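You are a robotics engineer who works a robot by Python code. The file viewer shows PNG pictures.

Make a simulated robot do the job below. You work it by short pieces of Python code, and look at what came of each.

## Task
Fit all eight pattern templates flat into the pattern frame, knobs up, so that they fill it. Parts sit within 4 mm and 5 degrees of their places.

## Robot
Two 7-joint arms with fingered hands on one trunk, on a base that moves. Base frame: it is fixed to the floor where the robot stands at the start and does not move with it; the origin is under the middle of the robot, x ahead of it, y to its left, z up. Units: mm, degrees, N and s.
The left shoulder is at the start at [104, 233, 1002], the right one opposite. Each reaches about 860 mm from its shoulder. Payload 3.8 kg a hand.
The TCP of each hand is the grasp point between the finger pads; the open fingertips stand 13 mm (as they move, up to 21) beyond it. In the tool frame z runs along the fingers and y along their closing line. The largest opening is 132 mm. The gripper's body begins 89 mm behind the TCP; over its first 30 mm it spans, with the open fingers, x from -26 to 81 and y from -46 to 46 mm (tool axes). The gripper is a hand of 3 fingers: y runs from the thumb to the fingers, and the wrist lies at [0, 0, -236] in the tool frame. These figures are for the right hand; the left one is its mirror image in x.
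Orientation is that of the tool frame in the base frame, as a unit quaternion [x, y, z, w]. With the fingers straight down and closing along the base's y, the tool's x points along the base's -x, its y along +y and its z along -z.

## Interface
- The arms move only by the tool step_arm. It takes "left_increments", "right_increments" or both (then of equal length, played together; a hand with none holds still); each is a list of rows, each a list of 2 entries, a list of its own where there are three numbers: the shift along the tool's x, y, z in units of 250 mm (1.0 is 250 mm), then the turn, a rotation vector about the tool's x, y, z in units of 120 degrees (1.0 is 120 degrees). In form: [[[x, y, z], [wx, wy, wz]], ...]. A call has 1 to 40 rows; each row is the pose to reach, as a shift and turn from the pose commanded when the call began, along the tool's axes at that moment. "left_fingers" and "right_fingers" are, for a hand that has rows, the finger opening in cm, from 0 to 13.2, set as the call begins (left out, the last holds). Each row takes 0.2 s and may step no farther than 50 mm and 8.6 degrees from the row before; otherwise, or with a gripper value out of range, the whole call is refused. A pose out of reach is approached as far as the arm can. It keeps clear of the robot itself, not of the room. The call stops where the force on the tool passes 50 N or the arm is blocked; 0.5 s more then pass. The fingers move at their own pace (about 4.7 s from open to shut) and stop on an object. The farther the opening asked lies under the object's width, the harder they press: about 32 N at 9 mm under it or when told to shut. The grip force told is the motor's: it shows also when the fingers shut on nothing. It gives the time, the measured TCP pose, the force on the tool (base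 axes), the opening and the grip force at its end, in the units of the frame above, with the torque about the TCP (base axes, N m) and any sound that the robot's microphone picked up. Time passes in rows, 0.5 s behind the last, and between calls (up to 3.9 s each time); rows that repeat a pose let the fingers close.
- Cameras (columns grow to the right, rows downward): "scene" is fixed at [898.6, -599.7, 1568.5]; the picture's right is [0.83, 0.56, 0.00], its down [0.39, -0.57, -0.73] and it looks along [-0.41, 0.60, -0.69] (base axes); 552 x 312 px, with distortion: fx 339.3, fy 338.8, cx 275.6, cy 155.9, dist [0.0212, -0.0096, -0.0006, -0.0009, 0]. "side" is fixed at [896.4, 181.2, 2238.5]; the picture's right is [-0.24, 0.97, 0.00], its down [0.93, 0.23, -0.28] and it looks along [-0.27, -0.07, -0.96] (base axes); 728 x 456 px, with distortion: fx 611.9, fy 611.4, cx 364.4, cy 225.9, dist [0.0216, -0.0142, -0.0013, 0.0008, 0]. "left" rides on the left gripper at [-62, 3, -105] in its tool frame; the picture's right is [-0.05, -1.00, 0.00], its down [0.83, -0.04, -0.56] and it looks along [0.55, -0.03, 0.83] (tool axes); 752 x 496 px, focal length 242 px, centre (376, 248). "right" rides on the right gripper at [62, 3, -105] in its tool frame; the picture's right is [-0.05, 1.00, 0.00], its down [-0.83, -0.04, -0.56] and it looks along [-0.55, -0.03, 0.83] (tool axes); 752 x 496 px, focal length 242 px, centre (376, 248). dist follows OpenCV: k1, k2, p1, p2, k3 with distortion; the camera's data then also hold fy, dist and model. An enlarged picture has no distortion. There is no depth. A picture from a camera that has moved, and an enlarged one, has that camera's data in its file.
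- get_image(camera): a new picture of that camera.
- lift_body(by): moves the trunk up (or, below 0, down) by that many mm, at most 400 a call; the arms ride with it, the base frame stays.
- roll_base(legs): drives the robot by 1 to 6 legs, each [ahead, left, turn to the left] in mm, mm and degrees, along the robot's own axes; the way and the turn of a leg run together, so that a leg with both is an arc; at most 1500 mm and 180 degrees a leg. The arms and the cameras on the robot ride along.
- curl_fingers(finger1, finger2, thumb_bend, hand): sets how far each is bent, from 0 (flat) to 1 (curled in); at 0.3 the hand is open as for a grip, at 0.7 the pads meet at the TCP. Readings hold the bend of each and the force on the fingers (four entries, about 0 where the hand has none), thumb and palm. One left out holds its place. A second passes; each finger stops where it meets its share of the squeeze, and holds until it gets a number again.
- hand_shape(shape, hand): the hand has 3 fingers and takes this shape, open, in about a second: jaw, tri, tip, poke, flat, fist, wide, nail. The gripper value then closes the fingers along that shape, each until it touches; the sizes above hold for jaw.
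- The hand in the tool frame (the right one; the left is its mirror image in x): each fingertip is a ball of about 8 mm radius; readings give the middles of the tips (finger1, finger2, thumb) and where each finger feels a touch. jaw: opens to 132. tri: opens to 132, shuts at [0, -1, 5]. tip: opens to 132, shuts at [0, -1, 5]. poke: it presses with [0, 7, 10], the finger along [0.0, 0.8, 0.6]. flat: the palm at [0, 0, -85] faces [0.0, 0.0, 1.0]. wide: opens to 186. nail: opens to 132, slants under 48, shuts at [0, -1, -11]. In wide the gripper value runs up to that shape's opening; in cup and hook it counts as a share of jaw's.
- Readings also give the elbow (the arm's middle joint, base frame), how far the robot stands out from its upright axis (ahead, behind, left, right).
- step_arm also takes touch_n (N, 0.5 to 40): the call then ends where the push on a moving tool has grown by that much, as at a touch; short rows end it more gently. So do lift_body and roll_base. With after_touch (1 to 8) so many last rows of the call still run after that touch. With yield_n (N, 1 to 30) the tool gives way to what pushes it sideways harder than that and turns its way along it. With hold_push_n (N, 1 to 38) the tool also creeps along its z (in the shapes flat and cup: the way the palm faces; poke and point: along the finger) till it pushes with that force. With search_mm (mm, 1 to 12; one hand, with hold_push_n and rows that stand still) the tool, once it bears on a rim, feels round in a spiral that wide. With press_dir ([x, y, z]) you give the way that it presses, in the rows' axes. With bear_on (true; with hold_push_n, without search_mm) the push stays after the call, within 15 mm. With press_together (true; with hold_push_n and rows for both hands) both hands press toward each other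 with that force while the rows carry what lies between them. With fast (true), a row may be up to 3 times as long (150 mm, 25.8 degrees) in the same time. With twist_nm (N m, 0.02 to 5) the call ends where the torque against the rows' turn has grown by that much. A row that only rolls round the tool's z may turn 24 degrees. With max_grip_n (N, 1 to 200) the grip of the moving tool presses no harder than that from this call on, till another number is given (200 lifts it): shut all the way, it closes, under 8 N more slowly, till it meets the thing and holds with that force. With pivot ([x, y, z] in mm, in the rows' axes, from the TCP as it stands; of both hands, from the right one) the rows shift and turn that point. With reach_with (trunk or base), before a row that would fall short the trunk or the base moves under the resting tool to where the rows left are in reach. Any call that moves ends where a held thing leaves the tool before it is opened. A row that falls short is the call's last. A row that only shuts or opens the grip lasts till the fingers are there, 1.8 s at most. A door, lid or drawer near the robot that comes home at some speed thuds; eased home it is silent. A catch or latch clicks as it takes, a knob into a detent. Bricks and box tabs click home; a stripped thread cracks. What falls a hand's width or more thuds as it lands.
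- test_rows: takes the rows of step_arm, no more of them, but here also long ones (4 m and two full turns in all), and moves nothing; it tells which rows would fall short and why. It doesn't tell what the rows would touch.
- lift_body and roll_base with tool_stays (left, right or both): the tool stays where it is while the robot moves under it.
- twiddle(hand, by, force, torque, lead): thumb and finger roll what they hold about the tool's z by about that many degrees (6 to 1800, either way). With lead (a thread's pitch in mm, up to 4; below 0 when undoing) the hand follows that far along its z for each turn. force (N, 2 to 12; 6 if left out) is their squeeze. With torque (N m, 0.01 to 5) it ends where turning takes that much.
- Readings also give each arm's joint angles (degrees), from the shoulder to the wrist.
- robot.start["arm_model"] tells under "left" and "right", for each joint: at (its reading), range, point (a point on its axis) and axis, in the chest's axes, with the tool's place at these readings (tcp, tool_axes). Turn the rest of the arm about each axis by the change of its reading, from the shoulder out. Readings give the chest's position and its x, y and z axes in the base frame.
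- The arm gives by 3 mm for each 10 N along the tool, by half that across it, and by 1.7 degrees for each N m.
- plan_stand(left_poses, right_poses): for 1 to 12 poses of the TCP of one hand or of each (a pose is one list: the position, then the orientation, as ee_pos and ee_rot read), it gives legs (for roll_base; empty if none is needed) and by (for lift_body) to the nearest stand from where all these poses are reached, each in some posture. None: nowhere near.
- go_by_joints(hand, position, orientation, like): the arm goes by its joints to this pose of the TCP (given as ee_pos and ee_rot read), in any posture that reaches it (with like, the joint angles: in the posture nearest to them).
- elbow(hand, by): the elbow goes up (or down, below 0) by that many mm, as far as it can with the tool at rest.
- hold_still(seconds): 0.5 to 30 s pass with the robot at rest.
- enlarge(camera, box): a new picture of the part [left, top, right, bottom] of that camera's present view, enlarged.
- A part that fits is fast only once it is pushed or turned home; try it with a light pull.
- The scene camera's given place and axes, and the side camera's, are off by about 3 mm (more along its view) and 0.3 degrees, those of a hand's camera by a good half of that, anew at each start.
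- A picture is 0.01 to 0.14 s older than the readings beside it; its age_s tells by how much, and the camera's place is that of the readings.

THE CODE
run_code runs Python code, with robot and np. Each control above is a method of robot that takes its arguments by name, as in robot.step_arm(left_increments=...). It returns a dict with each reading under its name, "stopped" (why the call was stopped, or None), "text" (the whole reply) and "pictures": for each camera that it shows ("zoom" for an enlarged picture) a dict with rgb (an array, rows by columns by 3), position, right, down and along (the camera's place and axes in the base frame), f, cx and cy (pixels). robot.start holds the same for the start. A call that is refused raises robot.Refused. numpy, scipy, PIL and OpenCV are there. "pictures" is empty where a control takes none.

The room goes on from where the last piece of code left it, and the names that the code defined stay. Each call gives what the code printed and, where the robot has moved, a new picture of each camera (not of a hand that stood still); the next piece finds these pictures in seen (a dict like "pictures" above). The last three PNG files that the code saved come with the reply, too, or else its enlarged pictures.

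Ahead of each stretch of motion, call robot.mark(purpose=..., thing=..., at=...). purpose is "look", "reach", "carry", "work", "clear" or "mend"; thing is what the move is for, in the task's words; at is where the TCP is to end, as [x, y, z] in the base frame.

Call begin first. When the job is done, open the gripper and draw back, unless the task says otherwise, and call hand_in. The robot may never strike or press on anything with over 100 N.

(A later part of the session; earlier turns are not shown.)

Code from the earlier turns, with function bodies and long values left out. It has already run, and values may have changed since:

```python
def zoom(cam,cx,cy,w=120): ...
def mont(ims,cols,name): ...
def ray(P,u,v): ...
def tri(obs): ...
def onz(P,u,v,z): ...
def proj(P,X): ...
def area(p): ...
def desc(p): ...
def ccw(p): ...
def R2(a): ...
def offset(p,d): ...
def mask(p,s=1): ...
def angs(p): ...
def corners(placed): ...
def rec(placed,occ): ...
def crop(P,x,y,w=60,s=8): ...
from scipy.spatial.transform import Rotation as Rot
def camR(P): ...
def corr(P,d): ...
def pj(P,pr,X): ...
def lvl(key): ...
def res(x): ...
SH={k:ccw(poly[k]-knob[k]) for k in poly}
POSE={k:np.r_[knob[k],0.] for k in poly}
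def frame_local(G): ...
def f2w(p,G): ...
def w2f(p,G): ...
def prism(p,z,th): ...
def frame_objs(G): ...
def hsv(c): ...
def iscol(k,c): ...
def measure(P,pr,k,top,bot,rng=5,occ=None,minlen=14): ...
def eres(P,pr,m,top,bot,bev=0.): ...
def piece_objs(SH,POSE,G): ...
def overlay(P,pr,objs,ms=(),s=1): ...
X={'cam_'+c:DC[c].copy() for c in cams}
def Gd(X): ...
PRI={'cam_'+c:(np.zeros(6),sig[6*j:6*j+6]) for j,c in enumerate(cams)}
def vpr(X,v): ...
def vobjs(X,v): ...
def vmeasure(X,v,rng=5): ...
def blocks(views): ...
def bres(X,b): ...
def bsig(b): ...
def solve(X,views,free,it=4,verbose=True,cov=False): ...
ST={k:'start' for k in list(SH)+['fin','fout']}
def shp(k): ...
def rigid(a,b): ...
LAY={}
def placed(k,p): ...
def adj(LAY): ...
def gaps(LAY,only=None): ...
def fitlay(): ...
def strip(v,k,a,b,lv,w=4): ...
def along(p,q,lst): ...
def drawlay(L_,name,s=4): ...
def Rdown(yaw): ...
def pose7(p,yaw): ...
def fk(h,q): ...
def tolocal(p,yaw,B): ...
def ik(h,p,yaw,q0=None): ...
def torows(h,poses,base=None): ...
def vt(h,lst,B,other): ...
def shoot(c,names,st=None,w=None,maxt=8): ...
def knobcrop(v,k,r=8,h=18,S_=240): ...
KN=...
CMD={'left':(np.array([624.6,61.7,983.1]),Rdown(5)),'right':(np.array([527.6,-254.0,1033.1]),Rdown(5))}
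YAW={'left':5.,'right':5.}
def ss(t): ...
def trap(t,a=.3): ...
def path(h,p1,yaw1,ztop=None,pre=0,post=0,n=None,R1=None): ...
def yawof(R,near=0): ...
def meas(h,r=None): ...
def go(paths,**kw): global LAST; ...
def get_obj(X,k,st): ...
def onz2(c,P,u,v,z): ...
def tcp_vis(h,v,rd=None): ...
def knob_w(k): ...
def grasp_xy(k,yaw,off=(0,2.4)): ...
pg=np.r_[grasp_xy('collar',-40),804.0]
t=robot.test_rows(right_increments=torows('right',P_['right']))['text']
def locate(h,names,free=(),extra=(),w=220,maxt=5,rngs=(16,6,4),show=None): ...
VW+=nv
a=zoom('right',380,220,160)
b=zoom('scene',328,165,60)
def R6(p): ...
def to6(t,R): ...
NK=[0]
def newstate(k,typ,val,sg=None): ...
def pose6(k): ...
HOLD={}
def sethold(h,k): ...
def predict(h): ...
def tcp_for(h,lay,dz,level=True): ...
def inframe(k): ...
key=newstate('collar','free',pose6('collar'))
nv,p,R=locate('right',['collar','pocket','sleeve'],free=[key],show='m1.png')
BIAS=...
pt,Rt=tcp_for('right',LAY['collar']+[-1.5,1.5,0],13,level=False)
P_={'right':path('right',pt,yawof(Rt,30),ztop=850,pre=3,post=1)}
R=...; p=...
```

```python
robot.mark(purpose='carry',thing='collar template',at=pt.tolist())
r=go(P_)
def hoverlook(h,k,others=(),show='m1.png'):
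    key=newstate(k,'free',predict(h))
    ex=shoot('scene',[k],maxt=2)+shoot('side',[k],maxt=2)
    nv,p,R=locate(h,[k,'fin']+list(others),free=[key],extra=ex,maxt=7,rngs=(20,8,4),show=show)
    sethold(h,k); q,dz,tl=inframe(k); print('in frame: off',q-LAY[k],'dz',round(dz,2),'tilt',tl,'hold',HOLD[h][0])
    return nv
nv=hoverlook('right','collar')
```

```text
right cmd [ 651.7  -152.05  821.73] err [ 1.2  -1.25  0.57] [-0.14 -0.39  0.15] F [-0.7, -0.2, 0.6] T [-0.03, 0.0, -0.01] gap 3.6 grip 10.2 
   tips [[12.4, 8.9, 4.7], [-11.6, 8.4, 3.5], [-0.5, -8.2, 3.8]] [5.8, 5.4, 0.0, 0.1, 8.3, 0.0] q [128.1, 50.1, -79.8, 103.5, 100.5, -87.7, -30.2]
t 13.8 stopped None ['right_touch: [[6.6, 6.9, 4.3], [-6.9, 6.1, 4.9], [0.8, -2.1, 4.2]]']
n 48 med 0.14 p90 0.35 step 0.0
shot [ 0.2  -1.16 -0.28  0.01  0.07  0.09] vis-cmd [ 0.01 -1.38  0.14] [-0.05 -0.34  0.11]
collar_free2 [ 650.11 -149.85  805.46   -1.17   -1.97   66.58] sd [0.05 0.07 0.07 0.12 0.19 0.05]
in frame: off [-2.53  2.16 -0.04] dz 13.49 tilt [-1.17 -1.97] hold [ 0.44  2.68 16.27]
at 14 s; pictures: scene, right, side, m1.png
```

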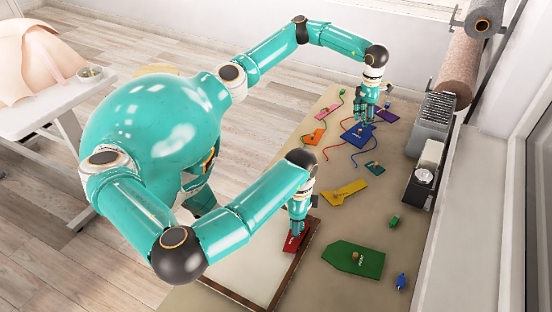

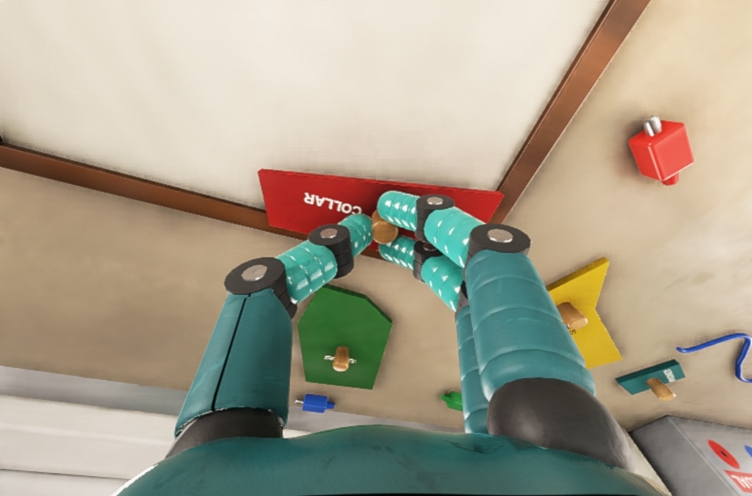

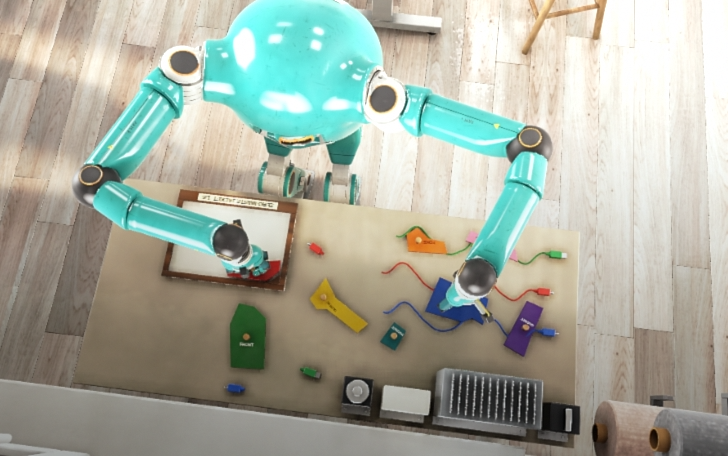

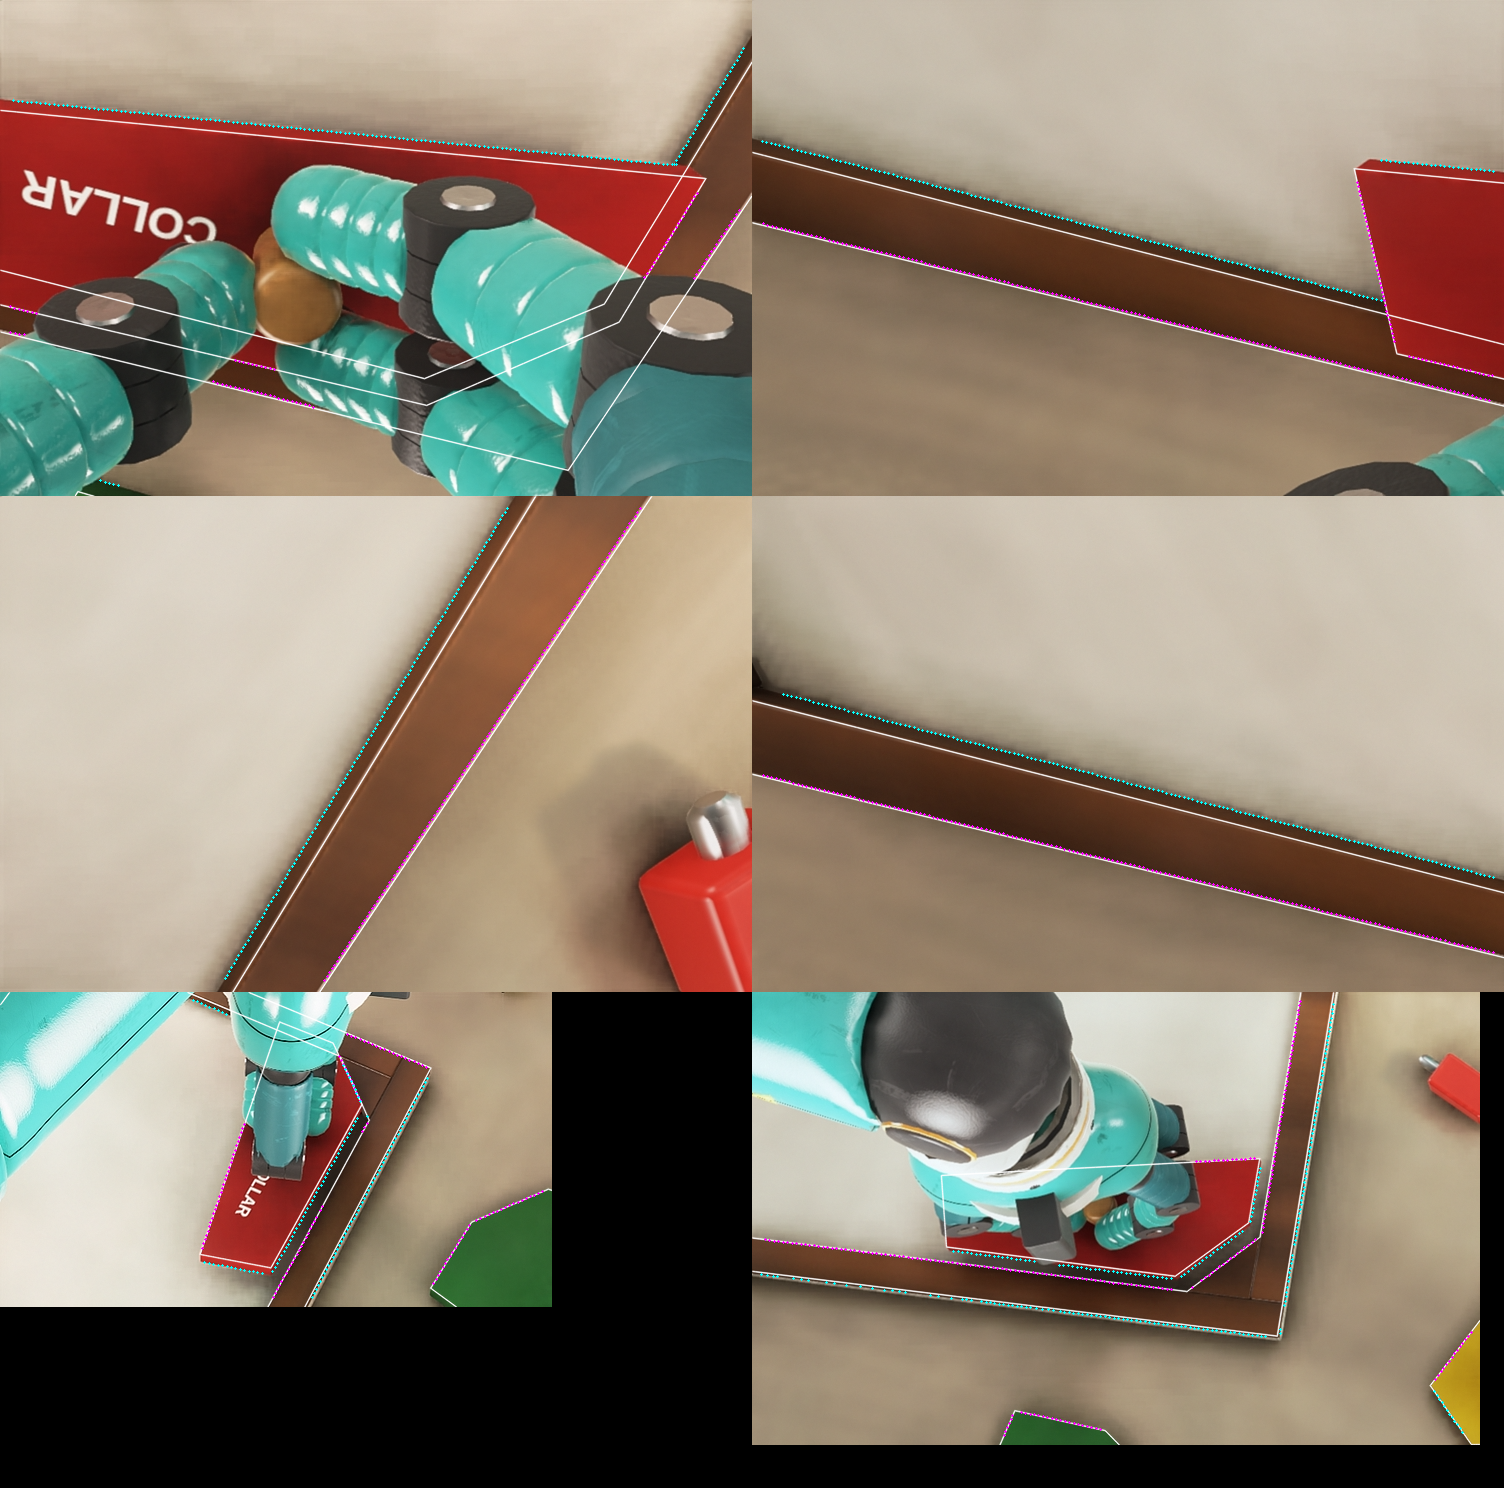

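```python
VW+=nv
def insert_path(h,k,tgt,clear=(0,0),zend=-.2):
    q,dz,tl=inframe(k); c0,R0=CMD[h]; cl=np.r_[clear,0]
    p1,R1=tcp_for(h,tgt+cl,min(dz-1,8.5)); out=[]
    for s in(.5,1): out.append((c0+(p1-c0)*s,R0*Rot.from_rotvec((R0.inv()*R1).as_rotvec()*s)))
    for z,f in((5.5,1),(3,.9),(1.2,.35),(zend,0)): out.append(tcp_for(h,tgt+cl*f,z))
    return out
tgt=LAY['collar']+np.r_[BIAS['collar'],0]
P_={'right':insert_path('right','collar',tgt,clear=(-1.3,1.3))}
robot.mark(purpose='carry',thing='collar template',at=P_['right'][-1][0].tolist())
r=go(P_,touch_n=6)
nv=hoverlook('right','collar')
```

```text
right cmd [ 654.46 -149.18  807.93] err [-1.16 -1.32  1.07] [-0.05 -0.18  0.11] F [0.0, -0.1, 2.4] T [0.02, 0.02, 0.0] gap 3.6 grip 9.9 
   tips [[12.4, 8.9, 4.7], [-11.6, 8.4, 3.5], [-0.5, -8.2, 3.8]] [5.9, 5.7, 0.0, 0.0, 8.7, 0.1] q [125.9, 49.7, -79.6, 102.0, 100.8, -86.4, -31.9]
t 15.3 stopped None ['right_touch: [[6.9, 7.2, 5.0], [-5.8, 5.5, 5.1], [-0.6, -2.8, 4.8]]']
n 56 med 0.2 p90 1.53 step 0.001
shot [ 0.23 -0.19 -0.59 -0.01  0.08  0.04] vis-cmd [-1.74 -1.16  1.48] [ 0.03 -0.16  0.12]
collar_free3 [ 650.69 -146.54  792.54    0.26   -1.12   66.66] sd [0.05 0.08 0.07 0.12 0.21 0.04]
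in frame: off [0.7  1.2  0.04] dz 0.57 tilt [ 0.26 -1.12] hold [ 1.87  3.53 15.57]
at 15 s; pictures: scene, right, side, m1.png
```

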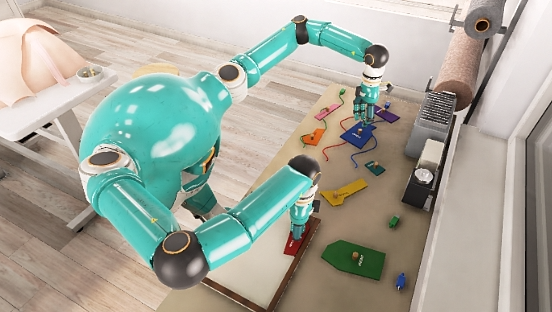

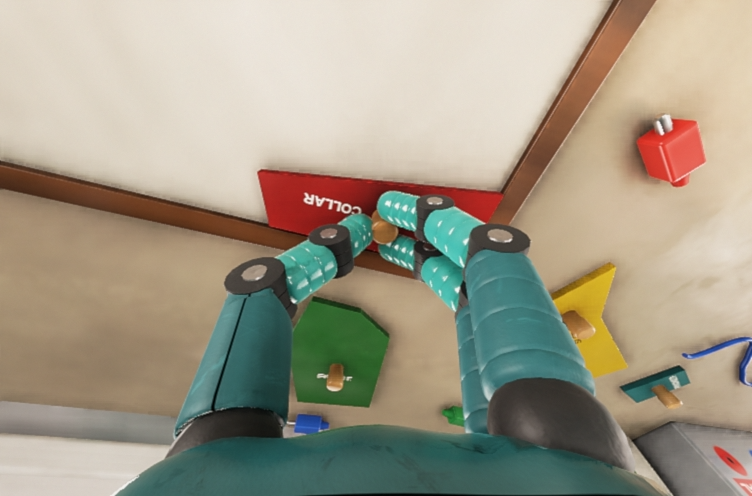

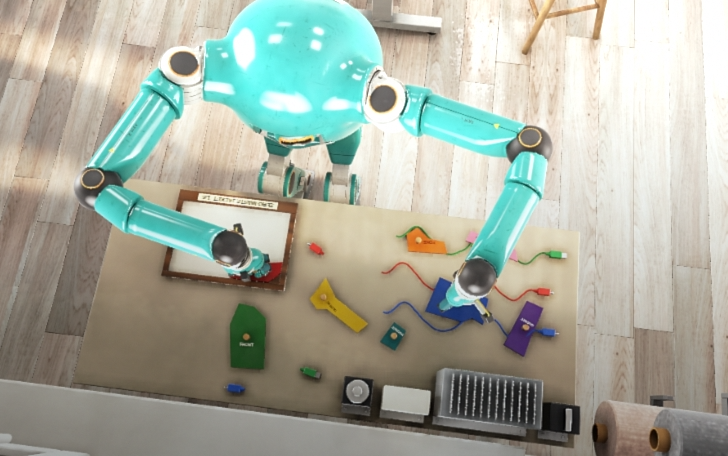

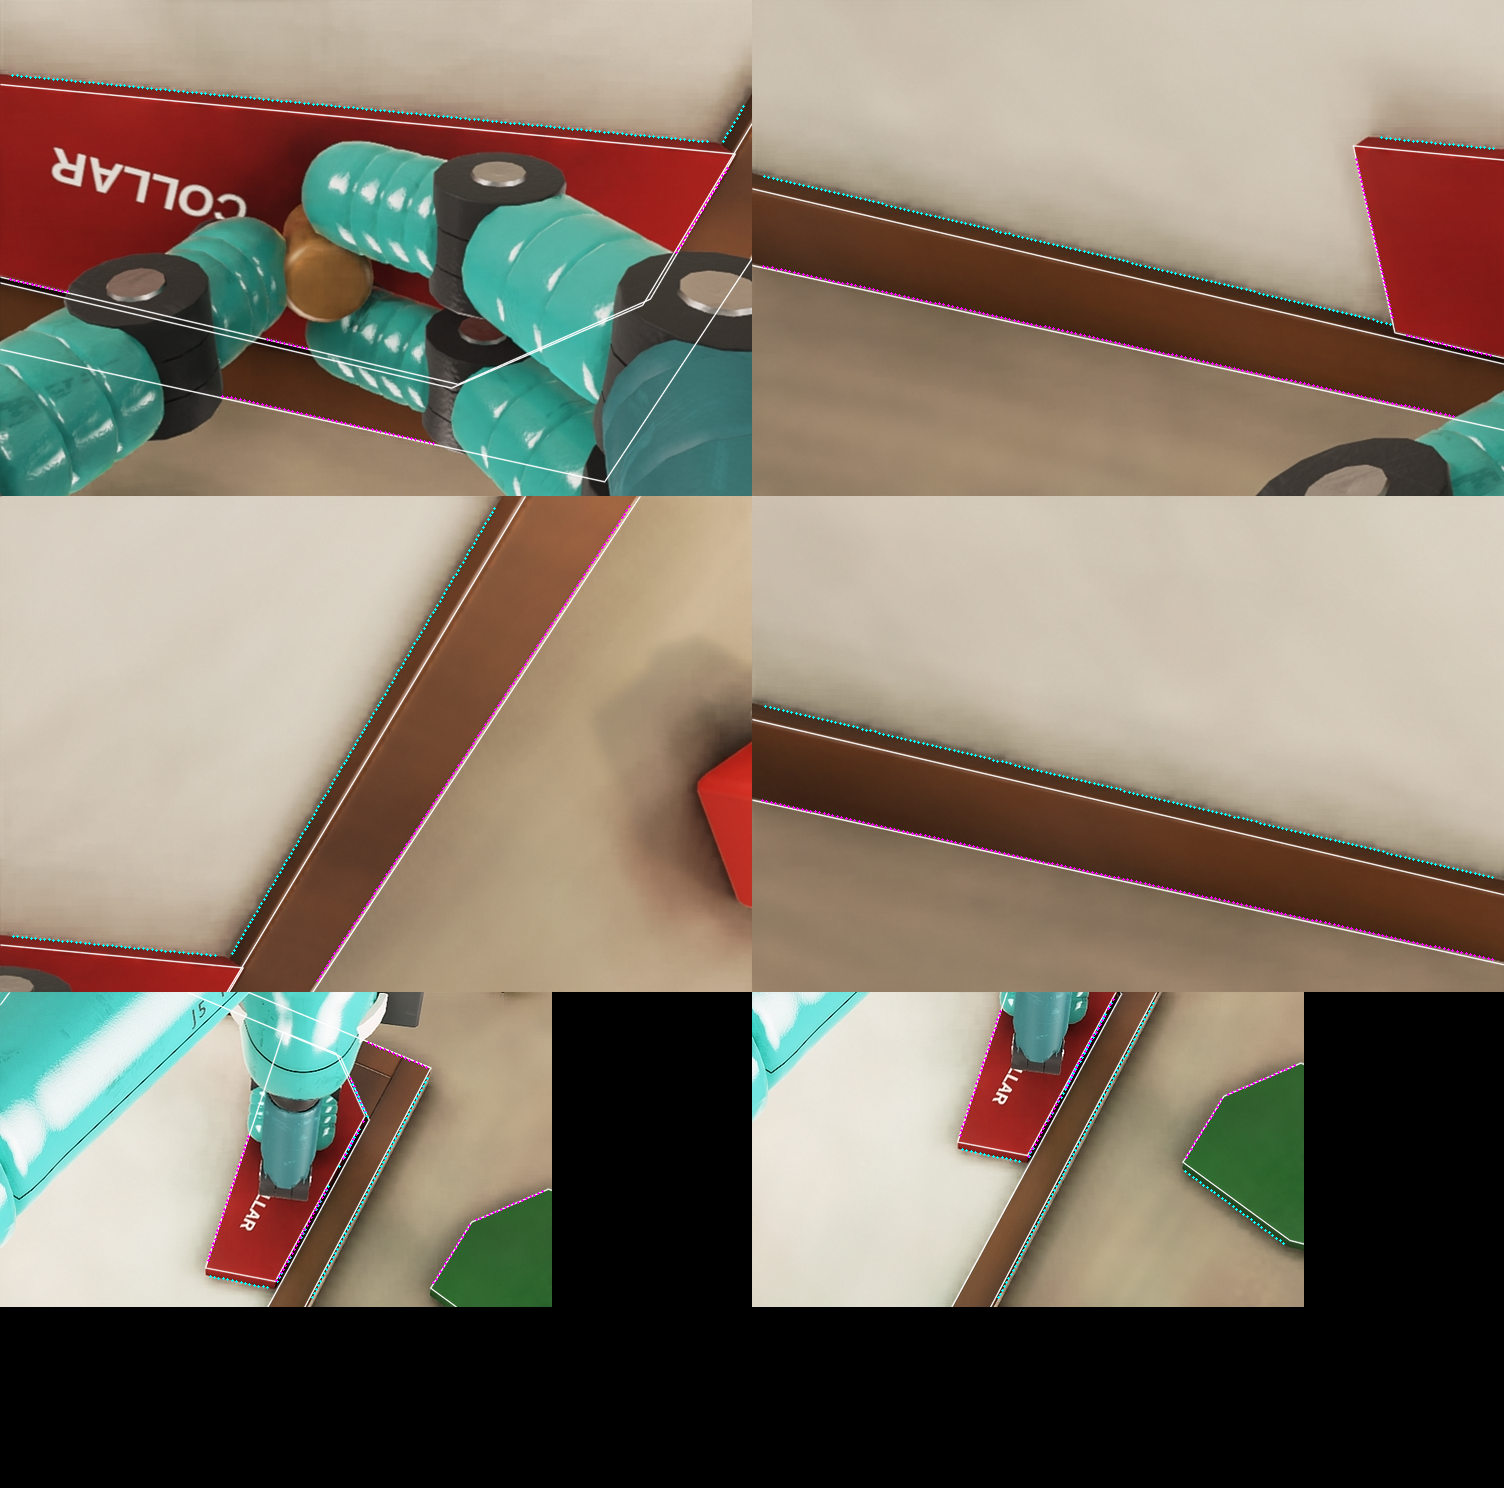

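```python
def inpoly(pts,poly):
    x,y=pts[:,0:1],pts[:,1:2]; a=poly;b=np.roll(poly,-1,0)
    with np.errstate(all='ignore'):
        return (((a[:,1]>y)!=(b[:,1]>y))&(x<(b[:,0]-a[:,0])*(y-a[:,1])/(b[:,1]-a[:,1])+a[:,0])).sum(1)%2==1
def hidden(Xs,cam,o,k):
    hid=np.zeros(len(Xs),bool); D=cam-Xs
    for kk,(top,bot) in o.items():
        if kk==k or kk=='fout' or (kk=='fin' and k=='fout'): continue
        up=top[0]-bot[0]; up/=np.linalg.norm(up)
        for A in(top,bot):
            t=((A[0]-Xs)@up)/(D@up); Q=(Xs+D*t[:,None])[:,:2]
            ins=(inpoly(Q,o['fout'][0][:,:2])&~inpoly(Q,offset(A[::-1,:2],-1.2))) if kk=='fin' else inpoly(Q,offset(A[:,:2],1.2))
            hid|=ins&(t*D[:,2]>1.2)
    return hid
def vmeasure(X,v,rng=5):
    pr=vpr(X,v); o=vobjs(X,v); P=v['P']; out=[]
    for k in o:
        for m in measure(P,pr,k,*o[k],rng=rng):
            A=o[k][m['lv']]; up=o[k][0][0]-o[k][1][0]
            d=np.c_[(m['all']-[P['cx'],P['cy']])/P['f'],np.ones(len(m['all']))]@pr[1].T
            Xs=pr[0]+d*(((A[0]-pr[0])@up)/(d@up))[:,None]
            if hidden(Xs,pr[0],o,k).mean()<.3: out.append(m)
    v['ms']=out
def shift_frame(h,du,dv,dz=0,dyaw=0):
    c,R=CMD[h]; return (c+np.r_[R2(Gd(X)['fa'])@[du,dv],dz],Rot.from_euler('z',dyaw,degrees=True)*R)
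for v in nv: vmeasure(X,v,4)
solve(X,nv,[nv[0]['shot'],ST['collar'][1]]); print(inframe('collar')[0]-LAY['collar'],inframe('collar')[1:])
P_={'right':[shift_frame('right',0,-.9,.1),shift_frame('right',-.1,-1.8,.1)]}
robot.mark(purpose='carry',thing='collar template',at=P_['right'][-1][0].tolist())
r=go(P_)
nv=hoverlook('right','collar')
```

```text
n 52 med 0.19 p90 1.38 step 0.0
[0.73 1.23 0.05] (np.float64(0.5637477674285947), array([ 0.29, -1.18]))
right cmd [ 656.26 -149.07  808.03] err [-1.06 -1.03  1.57] [-0.08 -0.07  0.11] F [-1.1, 0.6, 0.3] T [-0.01, -0.01, -0.02] gap 3.6 grip 10.0 
   tips [[12.4, 8.9, 4.7], [-11.6, 8.4, 3.5], [-0.5, -8.2, 3.8]] [6.6, 5.8, 0.0, 0.0, 8.5, 0.0] q [125.9, 49.6, -79.5, 101.6, 100.8, -86.5, -32.2]
t 16.0 stopped None ['right_touch: [[7.5, 7.6, 5.6], [-5.9, 5.7, 4.8], [0.0, -1.5, 4.0]]']
n 46 med 0.12 p90 0.33 step 0.0
shot [ 0.33 -1.41 -0.81  0.05  0.09  0.08] vis-cmd [-2.84 -1.22  1.48] [0.01 0.02 0.1 ]
collar_free4 [ 652.16 -146.48  792.4     0.18   -0.26   66.69] sd [0.05 0.08 0.07 0.13 0.21 0.05]
in frame: off [ 0.58 -0.26  0.08] dz 0.43 tilt [ 0.18 -0.26] hold [ 2.18  3.62 15.82]
at 16 s; pictures: scene, side, m1.png
```

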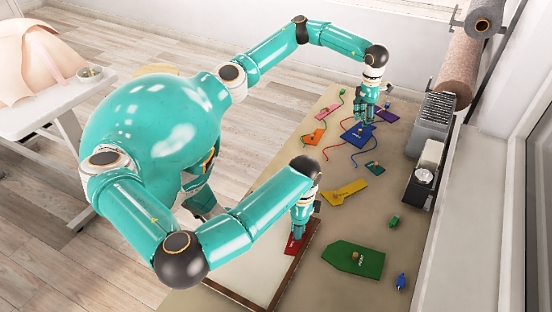

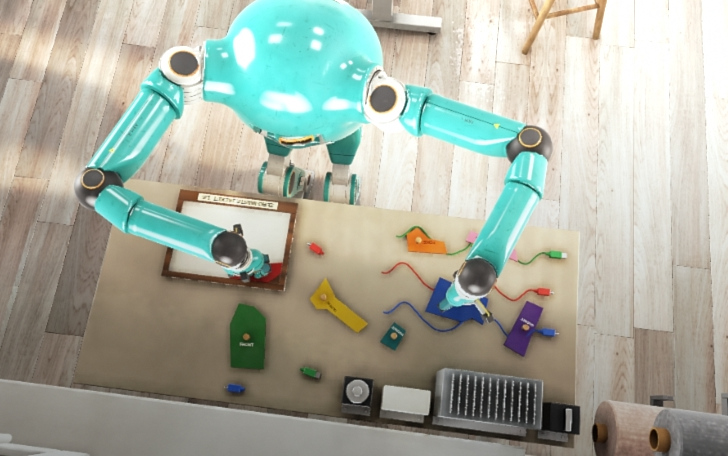

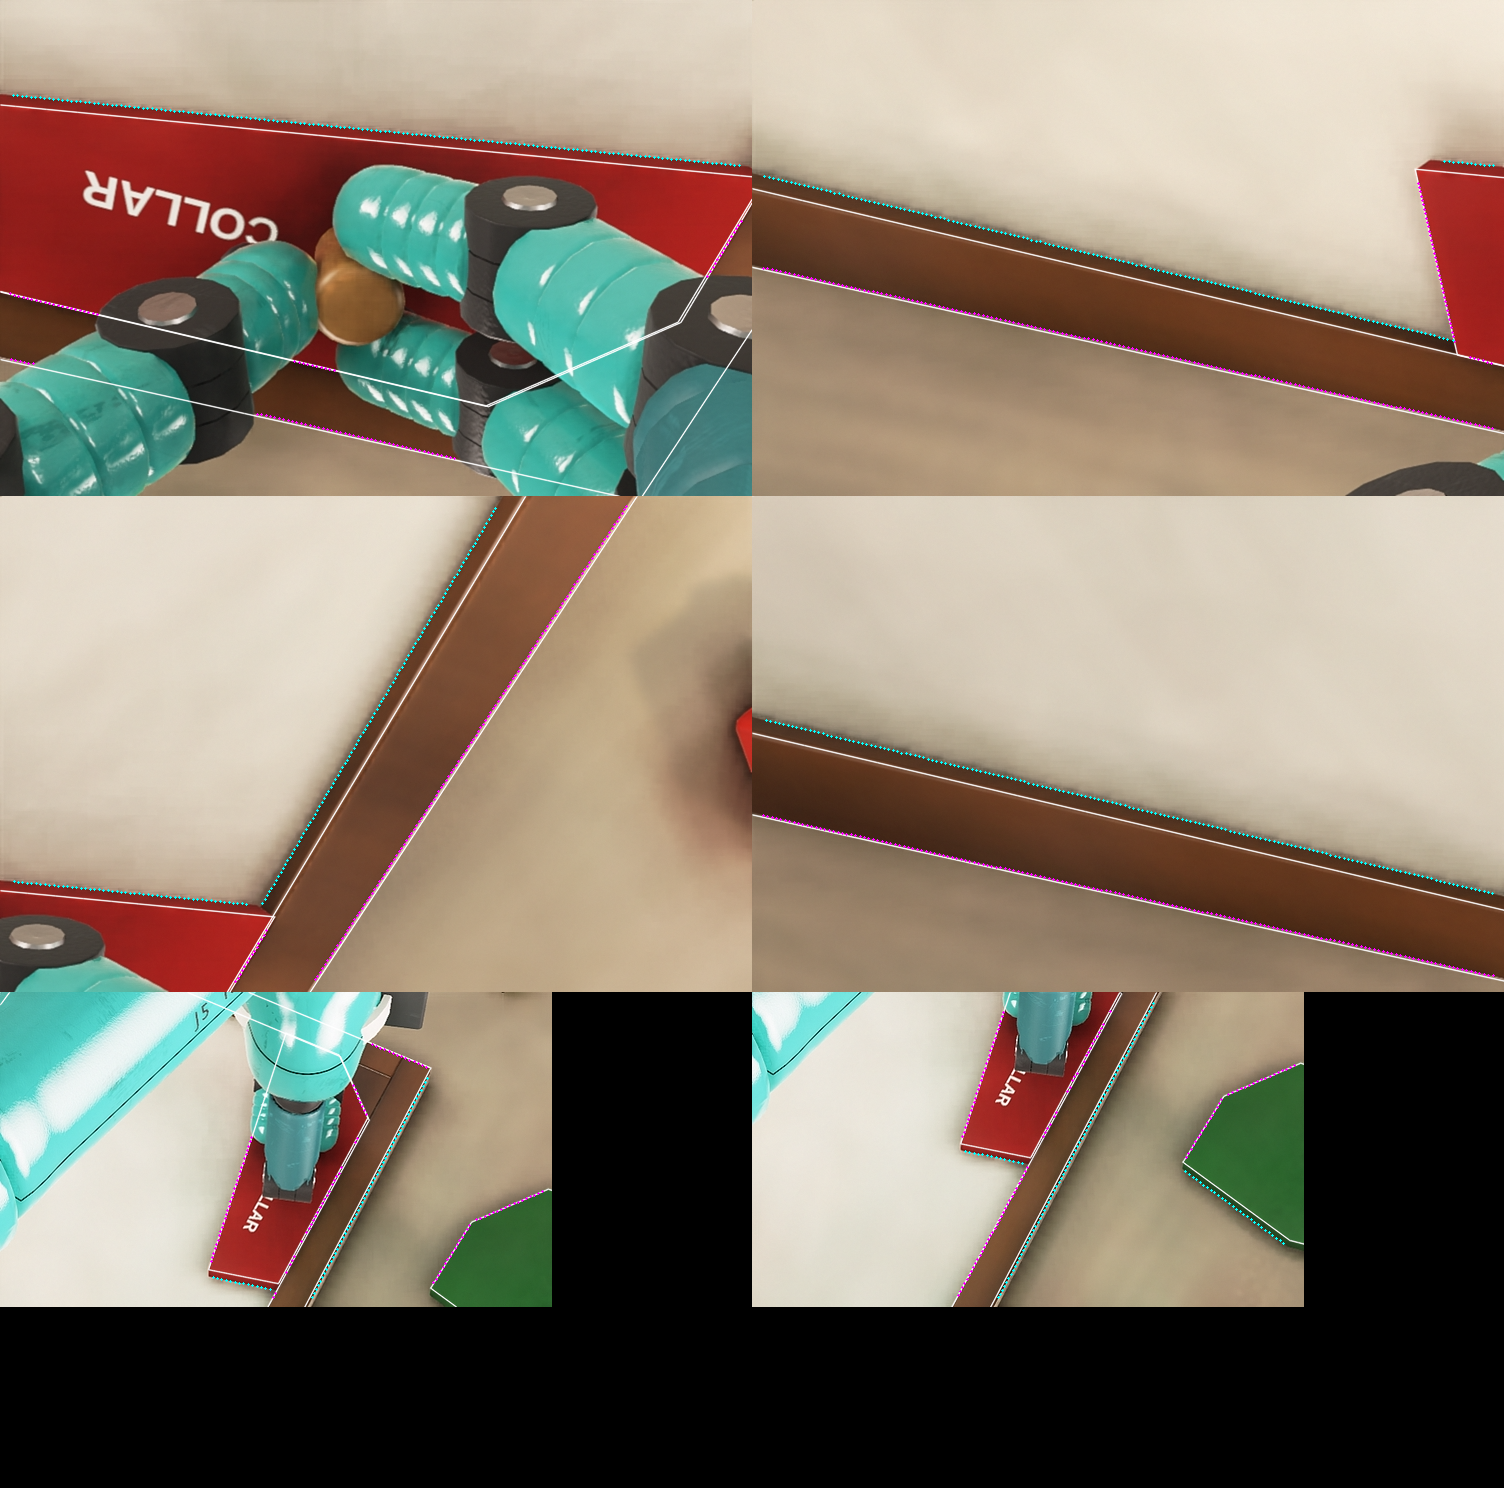

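```python
VW+=nv
def release(h,k,gap=2.6):
    robot.mark(purpose='clear',thing=k+' template',at=CMD[h][0].tolist())
    go({h:[CMD[h]]},**{h+'_fingers':gap})
    newstate(k,'flat',inframe(k)[0])
def checktable(k):
    old=ST[k]; p=pose6(k); key=newstate(k,'table',[p[0],p[1],p[5]])
    nv=shoot('side',[k],maxt=1)+shoot('scene',[k],maxt=1)
    for rng in(8,3):
        for v in nv: vmeasure(X,v,rng)
        solve(X,nv,[key],verbose=False)
    n=sum(m['k']==k for v in nv for m in v['ms']); d=X[key]-[p[0],p[1],p[5]]; print(k,'edges',n,'moved',d)
    ok=n>=4 and np.abs(d).max()<.6
    if ok or n<4: ST[k]=old
    return ok
def grasp_xy(k,yaw,off=(0,3.4)): return knob_w(k)-Rdown(yaw).apply([off[0],off[1],0])[:2]
release('right','collar')
nvl,p,R=locate('left',['back','pocket'],maxt=3)
print(sum(m['k']=='back' for v in nvl for m in v['ms']))
assert checktable('back')
pg=np.r_[grasp_xy('back',45),803.5]
PR=path('right',[480,-590,880],-20,ztop=880,pre=2)
PL=path('left',pg,45,n=len(PR),post=len(PR)-6)
P_={'right':PR,'left':PL}
t=robot.test_rows(**{h+'_increments':torows(h,p) for h,p in P_.items()})['text'];print(t,[q[0] for q in PR[:5]])
if t.startswith('every'):
    robot.mark(purpose='reach',thing='back template',at=pg.tolist())
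    r=go(P_)
```

```text
right cmd [ 656.26 -149.07  808.03] err [-0.86 -1.23  1.37] [-0.08 -0.07  0.11] F [0.3, -0.5, 0.2] T [0.0, 0.02, 0.02] gap 26.7 grip 0.1 
   tips [[11.7, 20.9, 5.4], [-11.7, 21.4, 6.1], [0.8, -21.6, 3.7]] [0.0, 0.0, 0.0, 0.0, 0.0, 0.0] q [125.9, 49.7, -79.6, 101.6, 100.8, -86.5, -32.2]
t 17.0 stopped None []
n 28 med 0.11 p90 0.55 step 0.0
shot [-0.13  0.42 -0.85  0.04 -0.02 -0.12] vis-cmd [0.21 0.   0.59] [ 0.04  0.14 -0.1 ]
8
back edges 12 moved [-0.05  0.03  0.08]
every row is in reach
left fingertips at the last pose, as now bent (base frame): [[606.0, 358.0, 798.0], [589.0, 341.0, 798.0], [627.0, 319.0, 799.0]]
right fingertips at the last pose, as now bent (base frame): [[475.0, -566.0, 875.0], [498.0, -574.0, 875.0], [471.0, -610.0, 876.0]] [array([ 656.26, -149.07,  815.52]), array([ 656.26, -149.07,  833.36]), array([ 654.62, -153.17,  854.67]), array([ 649.7 , -165.47,  872.52]), array([ 641.51, -185.97,  880.  ])]
right cmd [ 480. -590.  880.] err [-0.2 -1.   0.4] [-0.04 -0.23 -0.04] F [-0.2, 0.7, 0.9] T [0.02, -0.01, -0.03] gap 26.8 grip 0.2 
   tips [[11.7, 20.9, 5.4], [-11.7, 21.4, 6.1], [0.8, -21.6, 3.7]] [0.1, 0.0, 0.0, 0.1, 0.0, 0.1] q [124.1, 143.2, -79.2, 133.2, 111.6, -95.6, -46.0]
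left cmd [612.3  334.26 803.5 ] err [ 0.4   0.24 -1.2 ] [-0.04  0.11 -0.18] F [0.0, -0.1, -0.8] T [-0.02, -0.03, 0.01] gap 27.0 grip 0.0 
   tips [[-11.7, 21.1, 5.4], [12.0, 20.6, 5.1], [0.1, -21.9, 3.6]] [0.0, 0.0, 0.1, 0.1, 0.0, 0.0] q [103.6, 104.2, -73.3, 100.3, -77.5, 83.4, -28.8]
t 21.1 stopped None []
at 21 s; pictures: scene, right, left, side, 158_zoom.png, 160_zoom.png, 162_zoom.png
```

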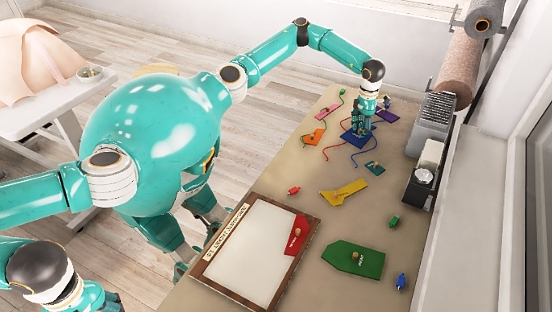

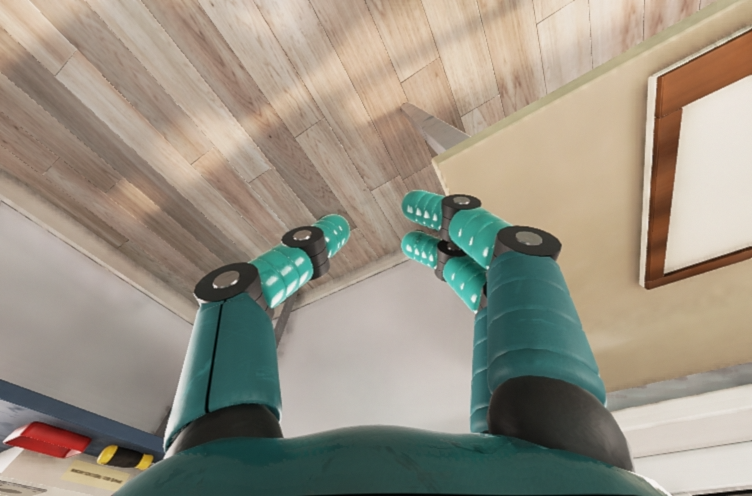

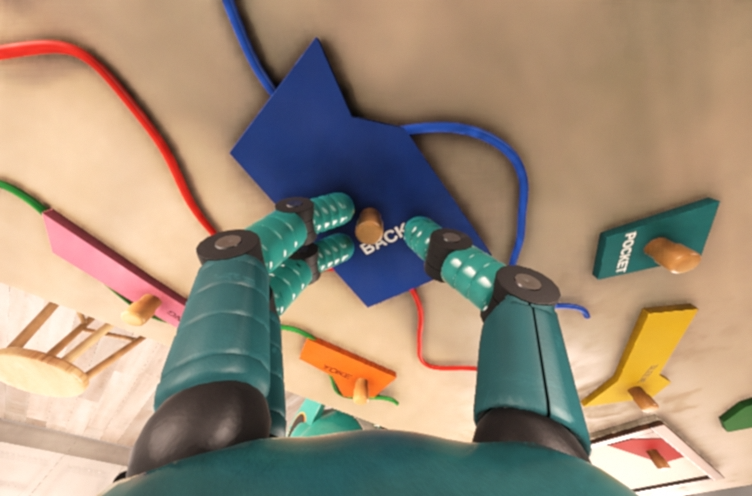

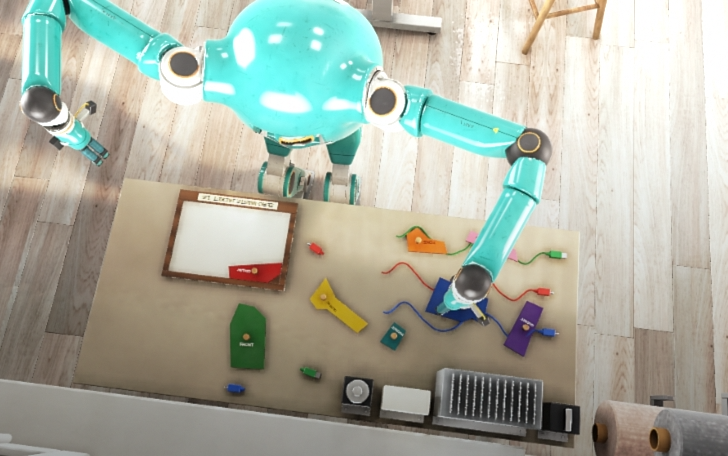

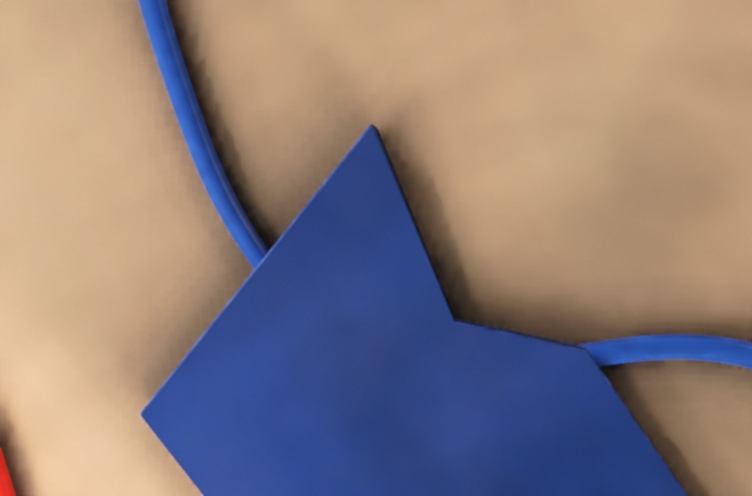

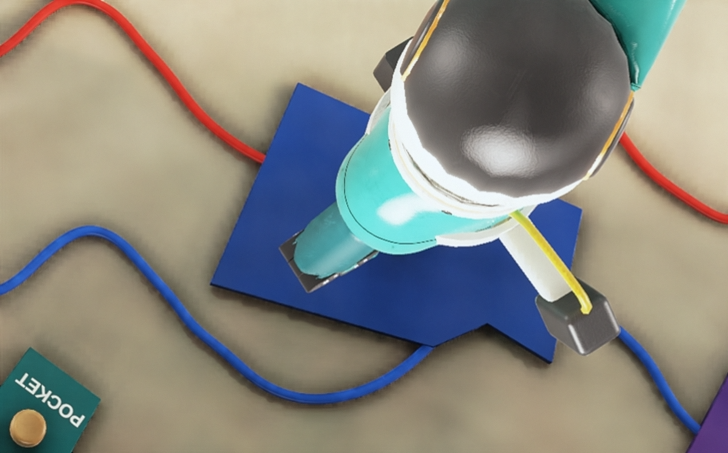

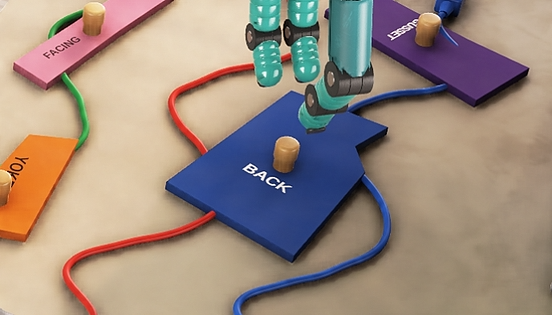

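```python
def survey(show=None,add=True):
    ins=[k for k in SH if ST[k]!='start' and ST[k][0]=='flat']; keys=[newstate(k,'flat',X[ST[k][1]]) for k in ins]
    nv=shoot('side',ins+['fin'],maxt=5)+shoot('scene',ins+['fin'],maxt=5)
    for rng in(5,3):
        for v in nv: vmeasure(X,v,rng)
        sd=solve(X,nv,keys,verbose=rng==3)
    fr_=np.concatenate([bres(X,b) for b in blocks(nv) if b[1] in('fin','fout')]); print('frame res',len(fr_),np.median(np.abs(fr_)).round(2))
    for k,key in zip(ins,keys): print(' ',k,X[key]-LAY[k],'sd',sd[key])
    if add: VW.extend(nv)
    if show: mont([overlay(v['P'],vpr(X,v),{},v['ms']) for v in nv[:6]],2,show)
    return nv
def grip(h,k,others=()):
    nv,p,R=locate(h,[k]+list(others),maxt=5); VW.extend(nv)
    kt=R.inv().apply(np.r_[knob_w(k),X['T'][0]]-p); n=sum(m['k']==k for v in nv for m in v['ms']); print('knob in tool',kt,'edges',n)
    assert abs(kt[0])<2.5 and abs(kt[1]-3.4)<3 and n>=3
    robot.mark(purpose='reach',thing=k+' template',at=CMD[h][0].tolist())
    r=go({h:[CMD[h]]},max_grip_n=10,**{h+'_fingers':0})
    key=newstate(k,'free',pose6(k)); nv,p,R=locate(h,[k]+list(others),free=[key],maxt=5); sethold(h,k)
    f=r[h+'_finger forces']; assert min(f[0],f[1],f[4])>2.5
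survey()
grip('left','back',['pocket','facing'])
```

```text
n 20 med 0.18 p90 0.52 step 0.0
frame res 72 0.26
  collar [ 0.05 -0.63 -0.05] sd [0.08 0.04 0.06]
n 40 med 0.19 p90 0.47 step 0.0
shot [ 0.54  0.17 -0.16  0.05 -0.02 -0.06] vis-cmd [ 0.78 -0.07 -1.02] [ 0.02  0.11 -0.14]
knob in tool [ 0.5   3.97 16.25] edges 12
left cmd [612.3  334.26 803.5 ] err [ 0.5   0.34 -1.3 ] [-0.04  0.11 -0.18] F [-0.3, 0.5, -0.1] T [0.0, 0.0, -0.01] gap 3.3 grip 7.2 
   tips [[-12.3, 13.3, 5.5], [12.3, 3.7, 3.5], [0.4, -9.4, 4.1]] [4.7, 1.3, 0.0, 0.0, 4.5, 0.0] q [103.5, 104.2, -73.3, 100.3, -77.5, 83.5, -28.8]
t 23.2 stopped None ['left_touch: [[-6.9, 8.8, 4.4], [4.7, 4.7, 2.8], [-1.1, -2.2, 4.4]]']
n 40 med 0.12 p90 0.4 step 0.0
shot [ 0.28  0.23 -0.22  0.06  0.01 -0.05] vis-cmd [ 0.76  0.18 -1.05] [ 0.01  0.08 -0.13]
back_free8 [610.67 338.02 786.48  -0.12   0.03  -0.87] sd [0.09 0.09 0.07 0.06 0.11 0.03]
Traceback (most recent call last):
  File "code31", line 22, in <module>
    grip('left','back',['pocket','facing'])
    ~~~~^^^^^^^^^^^^^^^^^^^^^^^^^^^^^^^^^^^
  File "code31", line 20, in grip
    f=r[h+'_finger forces']; assert min(f[0],f[1],f[4])>2.5
                                    ^^^^^^^^^^^^^^^^^^^^^^^
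AssertionError
at 23 s; pictures: scene, left, side, 185_zoom.png, 186_zoom.png, 187_zoom.png
```

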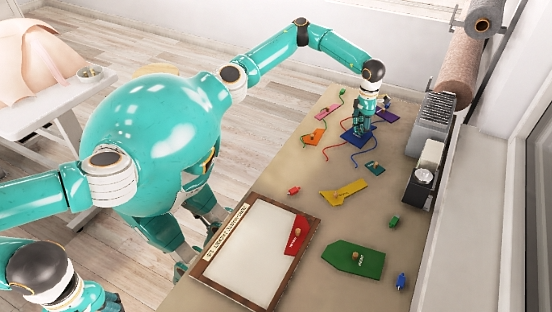

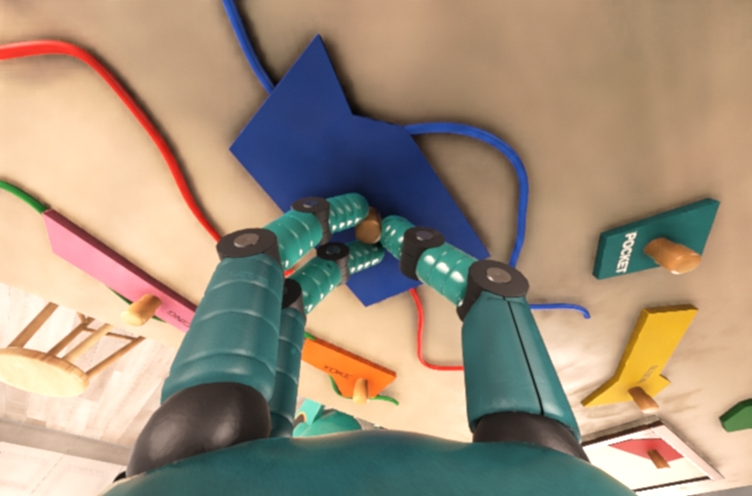

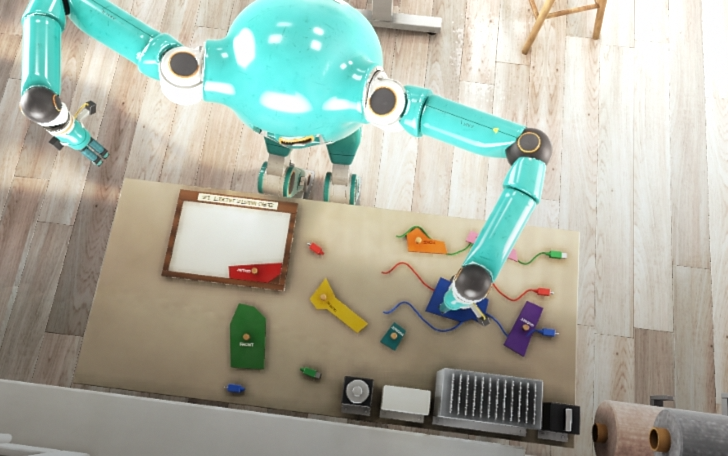

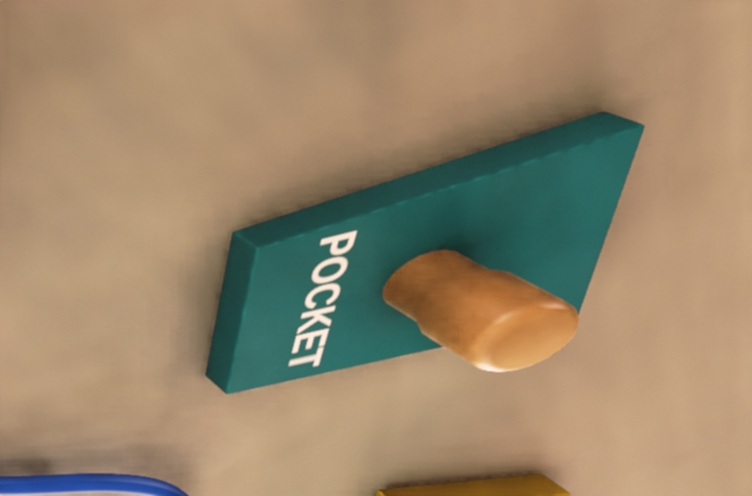

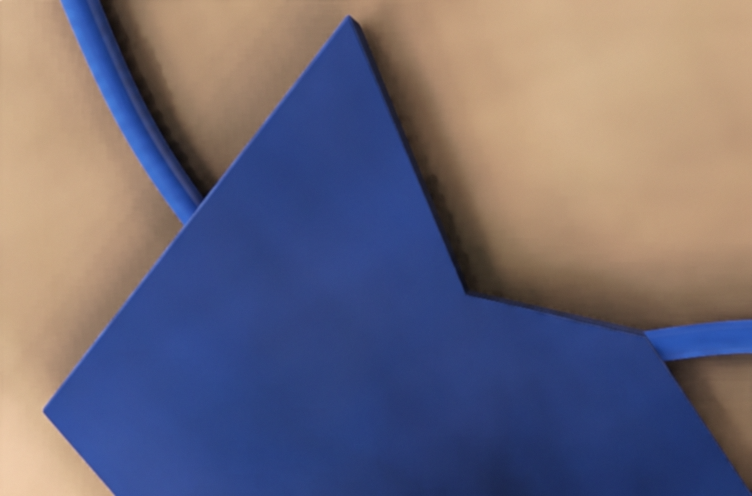

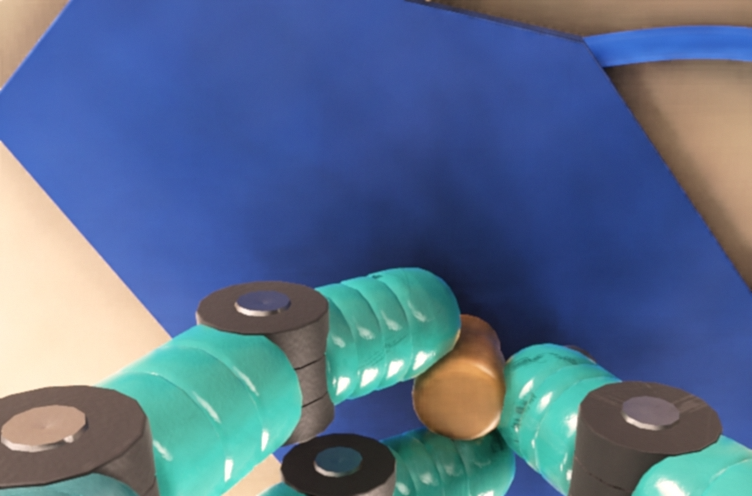

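```python
def carry(h,k,clear,dz=13,ztop=855,near=None):
    tgt=LAY[k]+np.r_[BIAS[k],0]+np.r_[clear,0]
    pt,Rt=tcp_for(h,tgt,dz,level=False); y=yawof(Rt,YAW[h] if near is None else near)
    P_={h:path(h,pt,y,ztop=ztop,pre=3,post=3)}
    # keep the height until the template is over its place (knobs stand in the frame)
    N=len(P_[h])
    for i,(p,R) in enumerate(P_[h]):
        if i>=6: p[2]=ztop+(pt[2]-ztop)*ss((i+1-(N-5))/5)
    t=robot.test_rows(**{h+'_increments':torows(h,P_[h])})['text']; assert t.startswith('every'),t
    robot.mark(purpose='carry',thing=k+' template',at=pt.tolist())
    return go(P_)
r=carry('left','back',(-1.8,0))
nv=hoverlook('left','back',['collar'])
```

```text
left cmd [ 552.86 -145.29  821.99] err [ 0.84 -0.71 -0.89] [-0.14 -0.09  0.12] F [-0.6, 0.0, -0.5] T [0.02, 0.0, 0.02] gap 3.3 grip 7.0 
   tips [[-12.3, 13.3, 5.5], [11.0, 4.5, 3.5], [0.0, -7.9, 2.8]] [6.1, 1.4, 0.0, 0.1, 5.3, 0.0] q [125.6, 41.1, -72.3, 115.8, -81.4, 91.3, -18.4]
t 28.1 stopped None ['left_touch: [[-6.9, 10.1, 5.2], [6.1, 5.7, 3.7], [-0.6, -1.9, 4.0]]']
n 86 med 0.24 p90 1.1 step 0.001
shot [ 0.72 -0.6  -0.02 -0.13 -0.08  0.03] vis-cmd [ 0.88 -1.33 -1.07] [-0.04  0.01  0.05]
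back_free9 [ 557.03 -144.68  805.06   -3.09    1.65  -74.07] sd [0.04 0.05 0.06 0.09 0.06 0.03]
in frame: off [-3.65 -1.02 -1.84] dz 13.09 tilt [-3.09  1.65] hold [-3.46  2.4  16.93]
at 28 s; pictures: scene, left, side, m1.png
```

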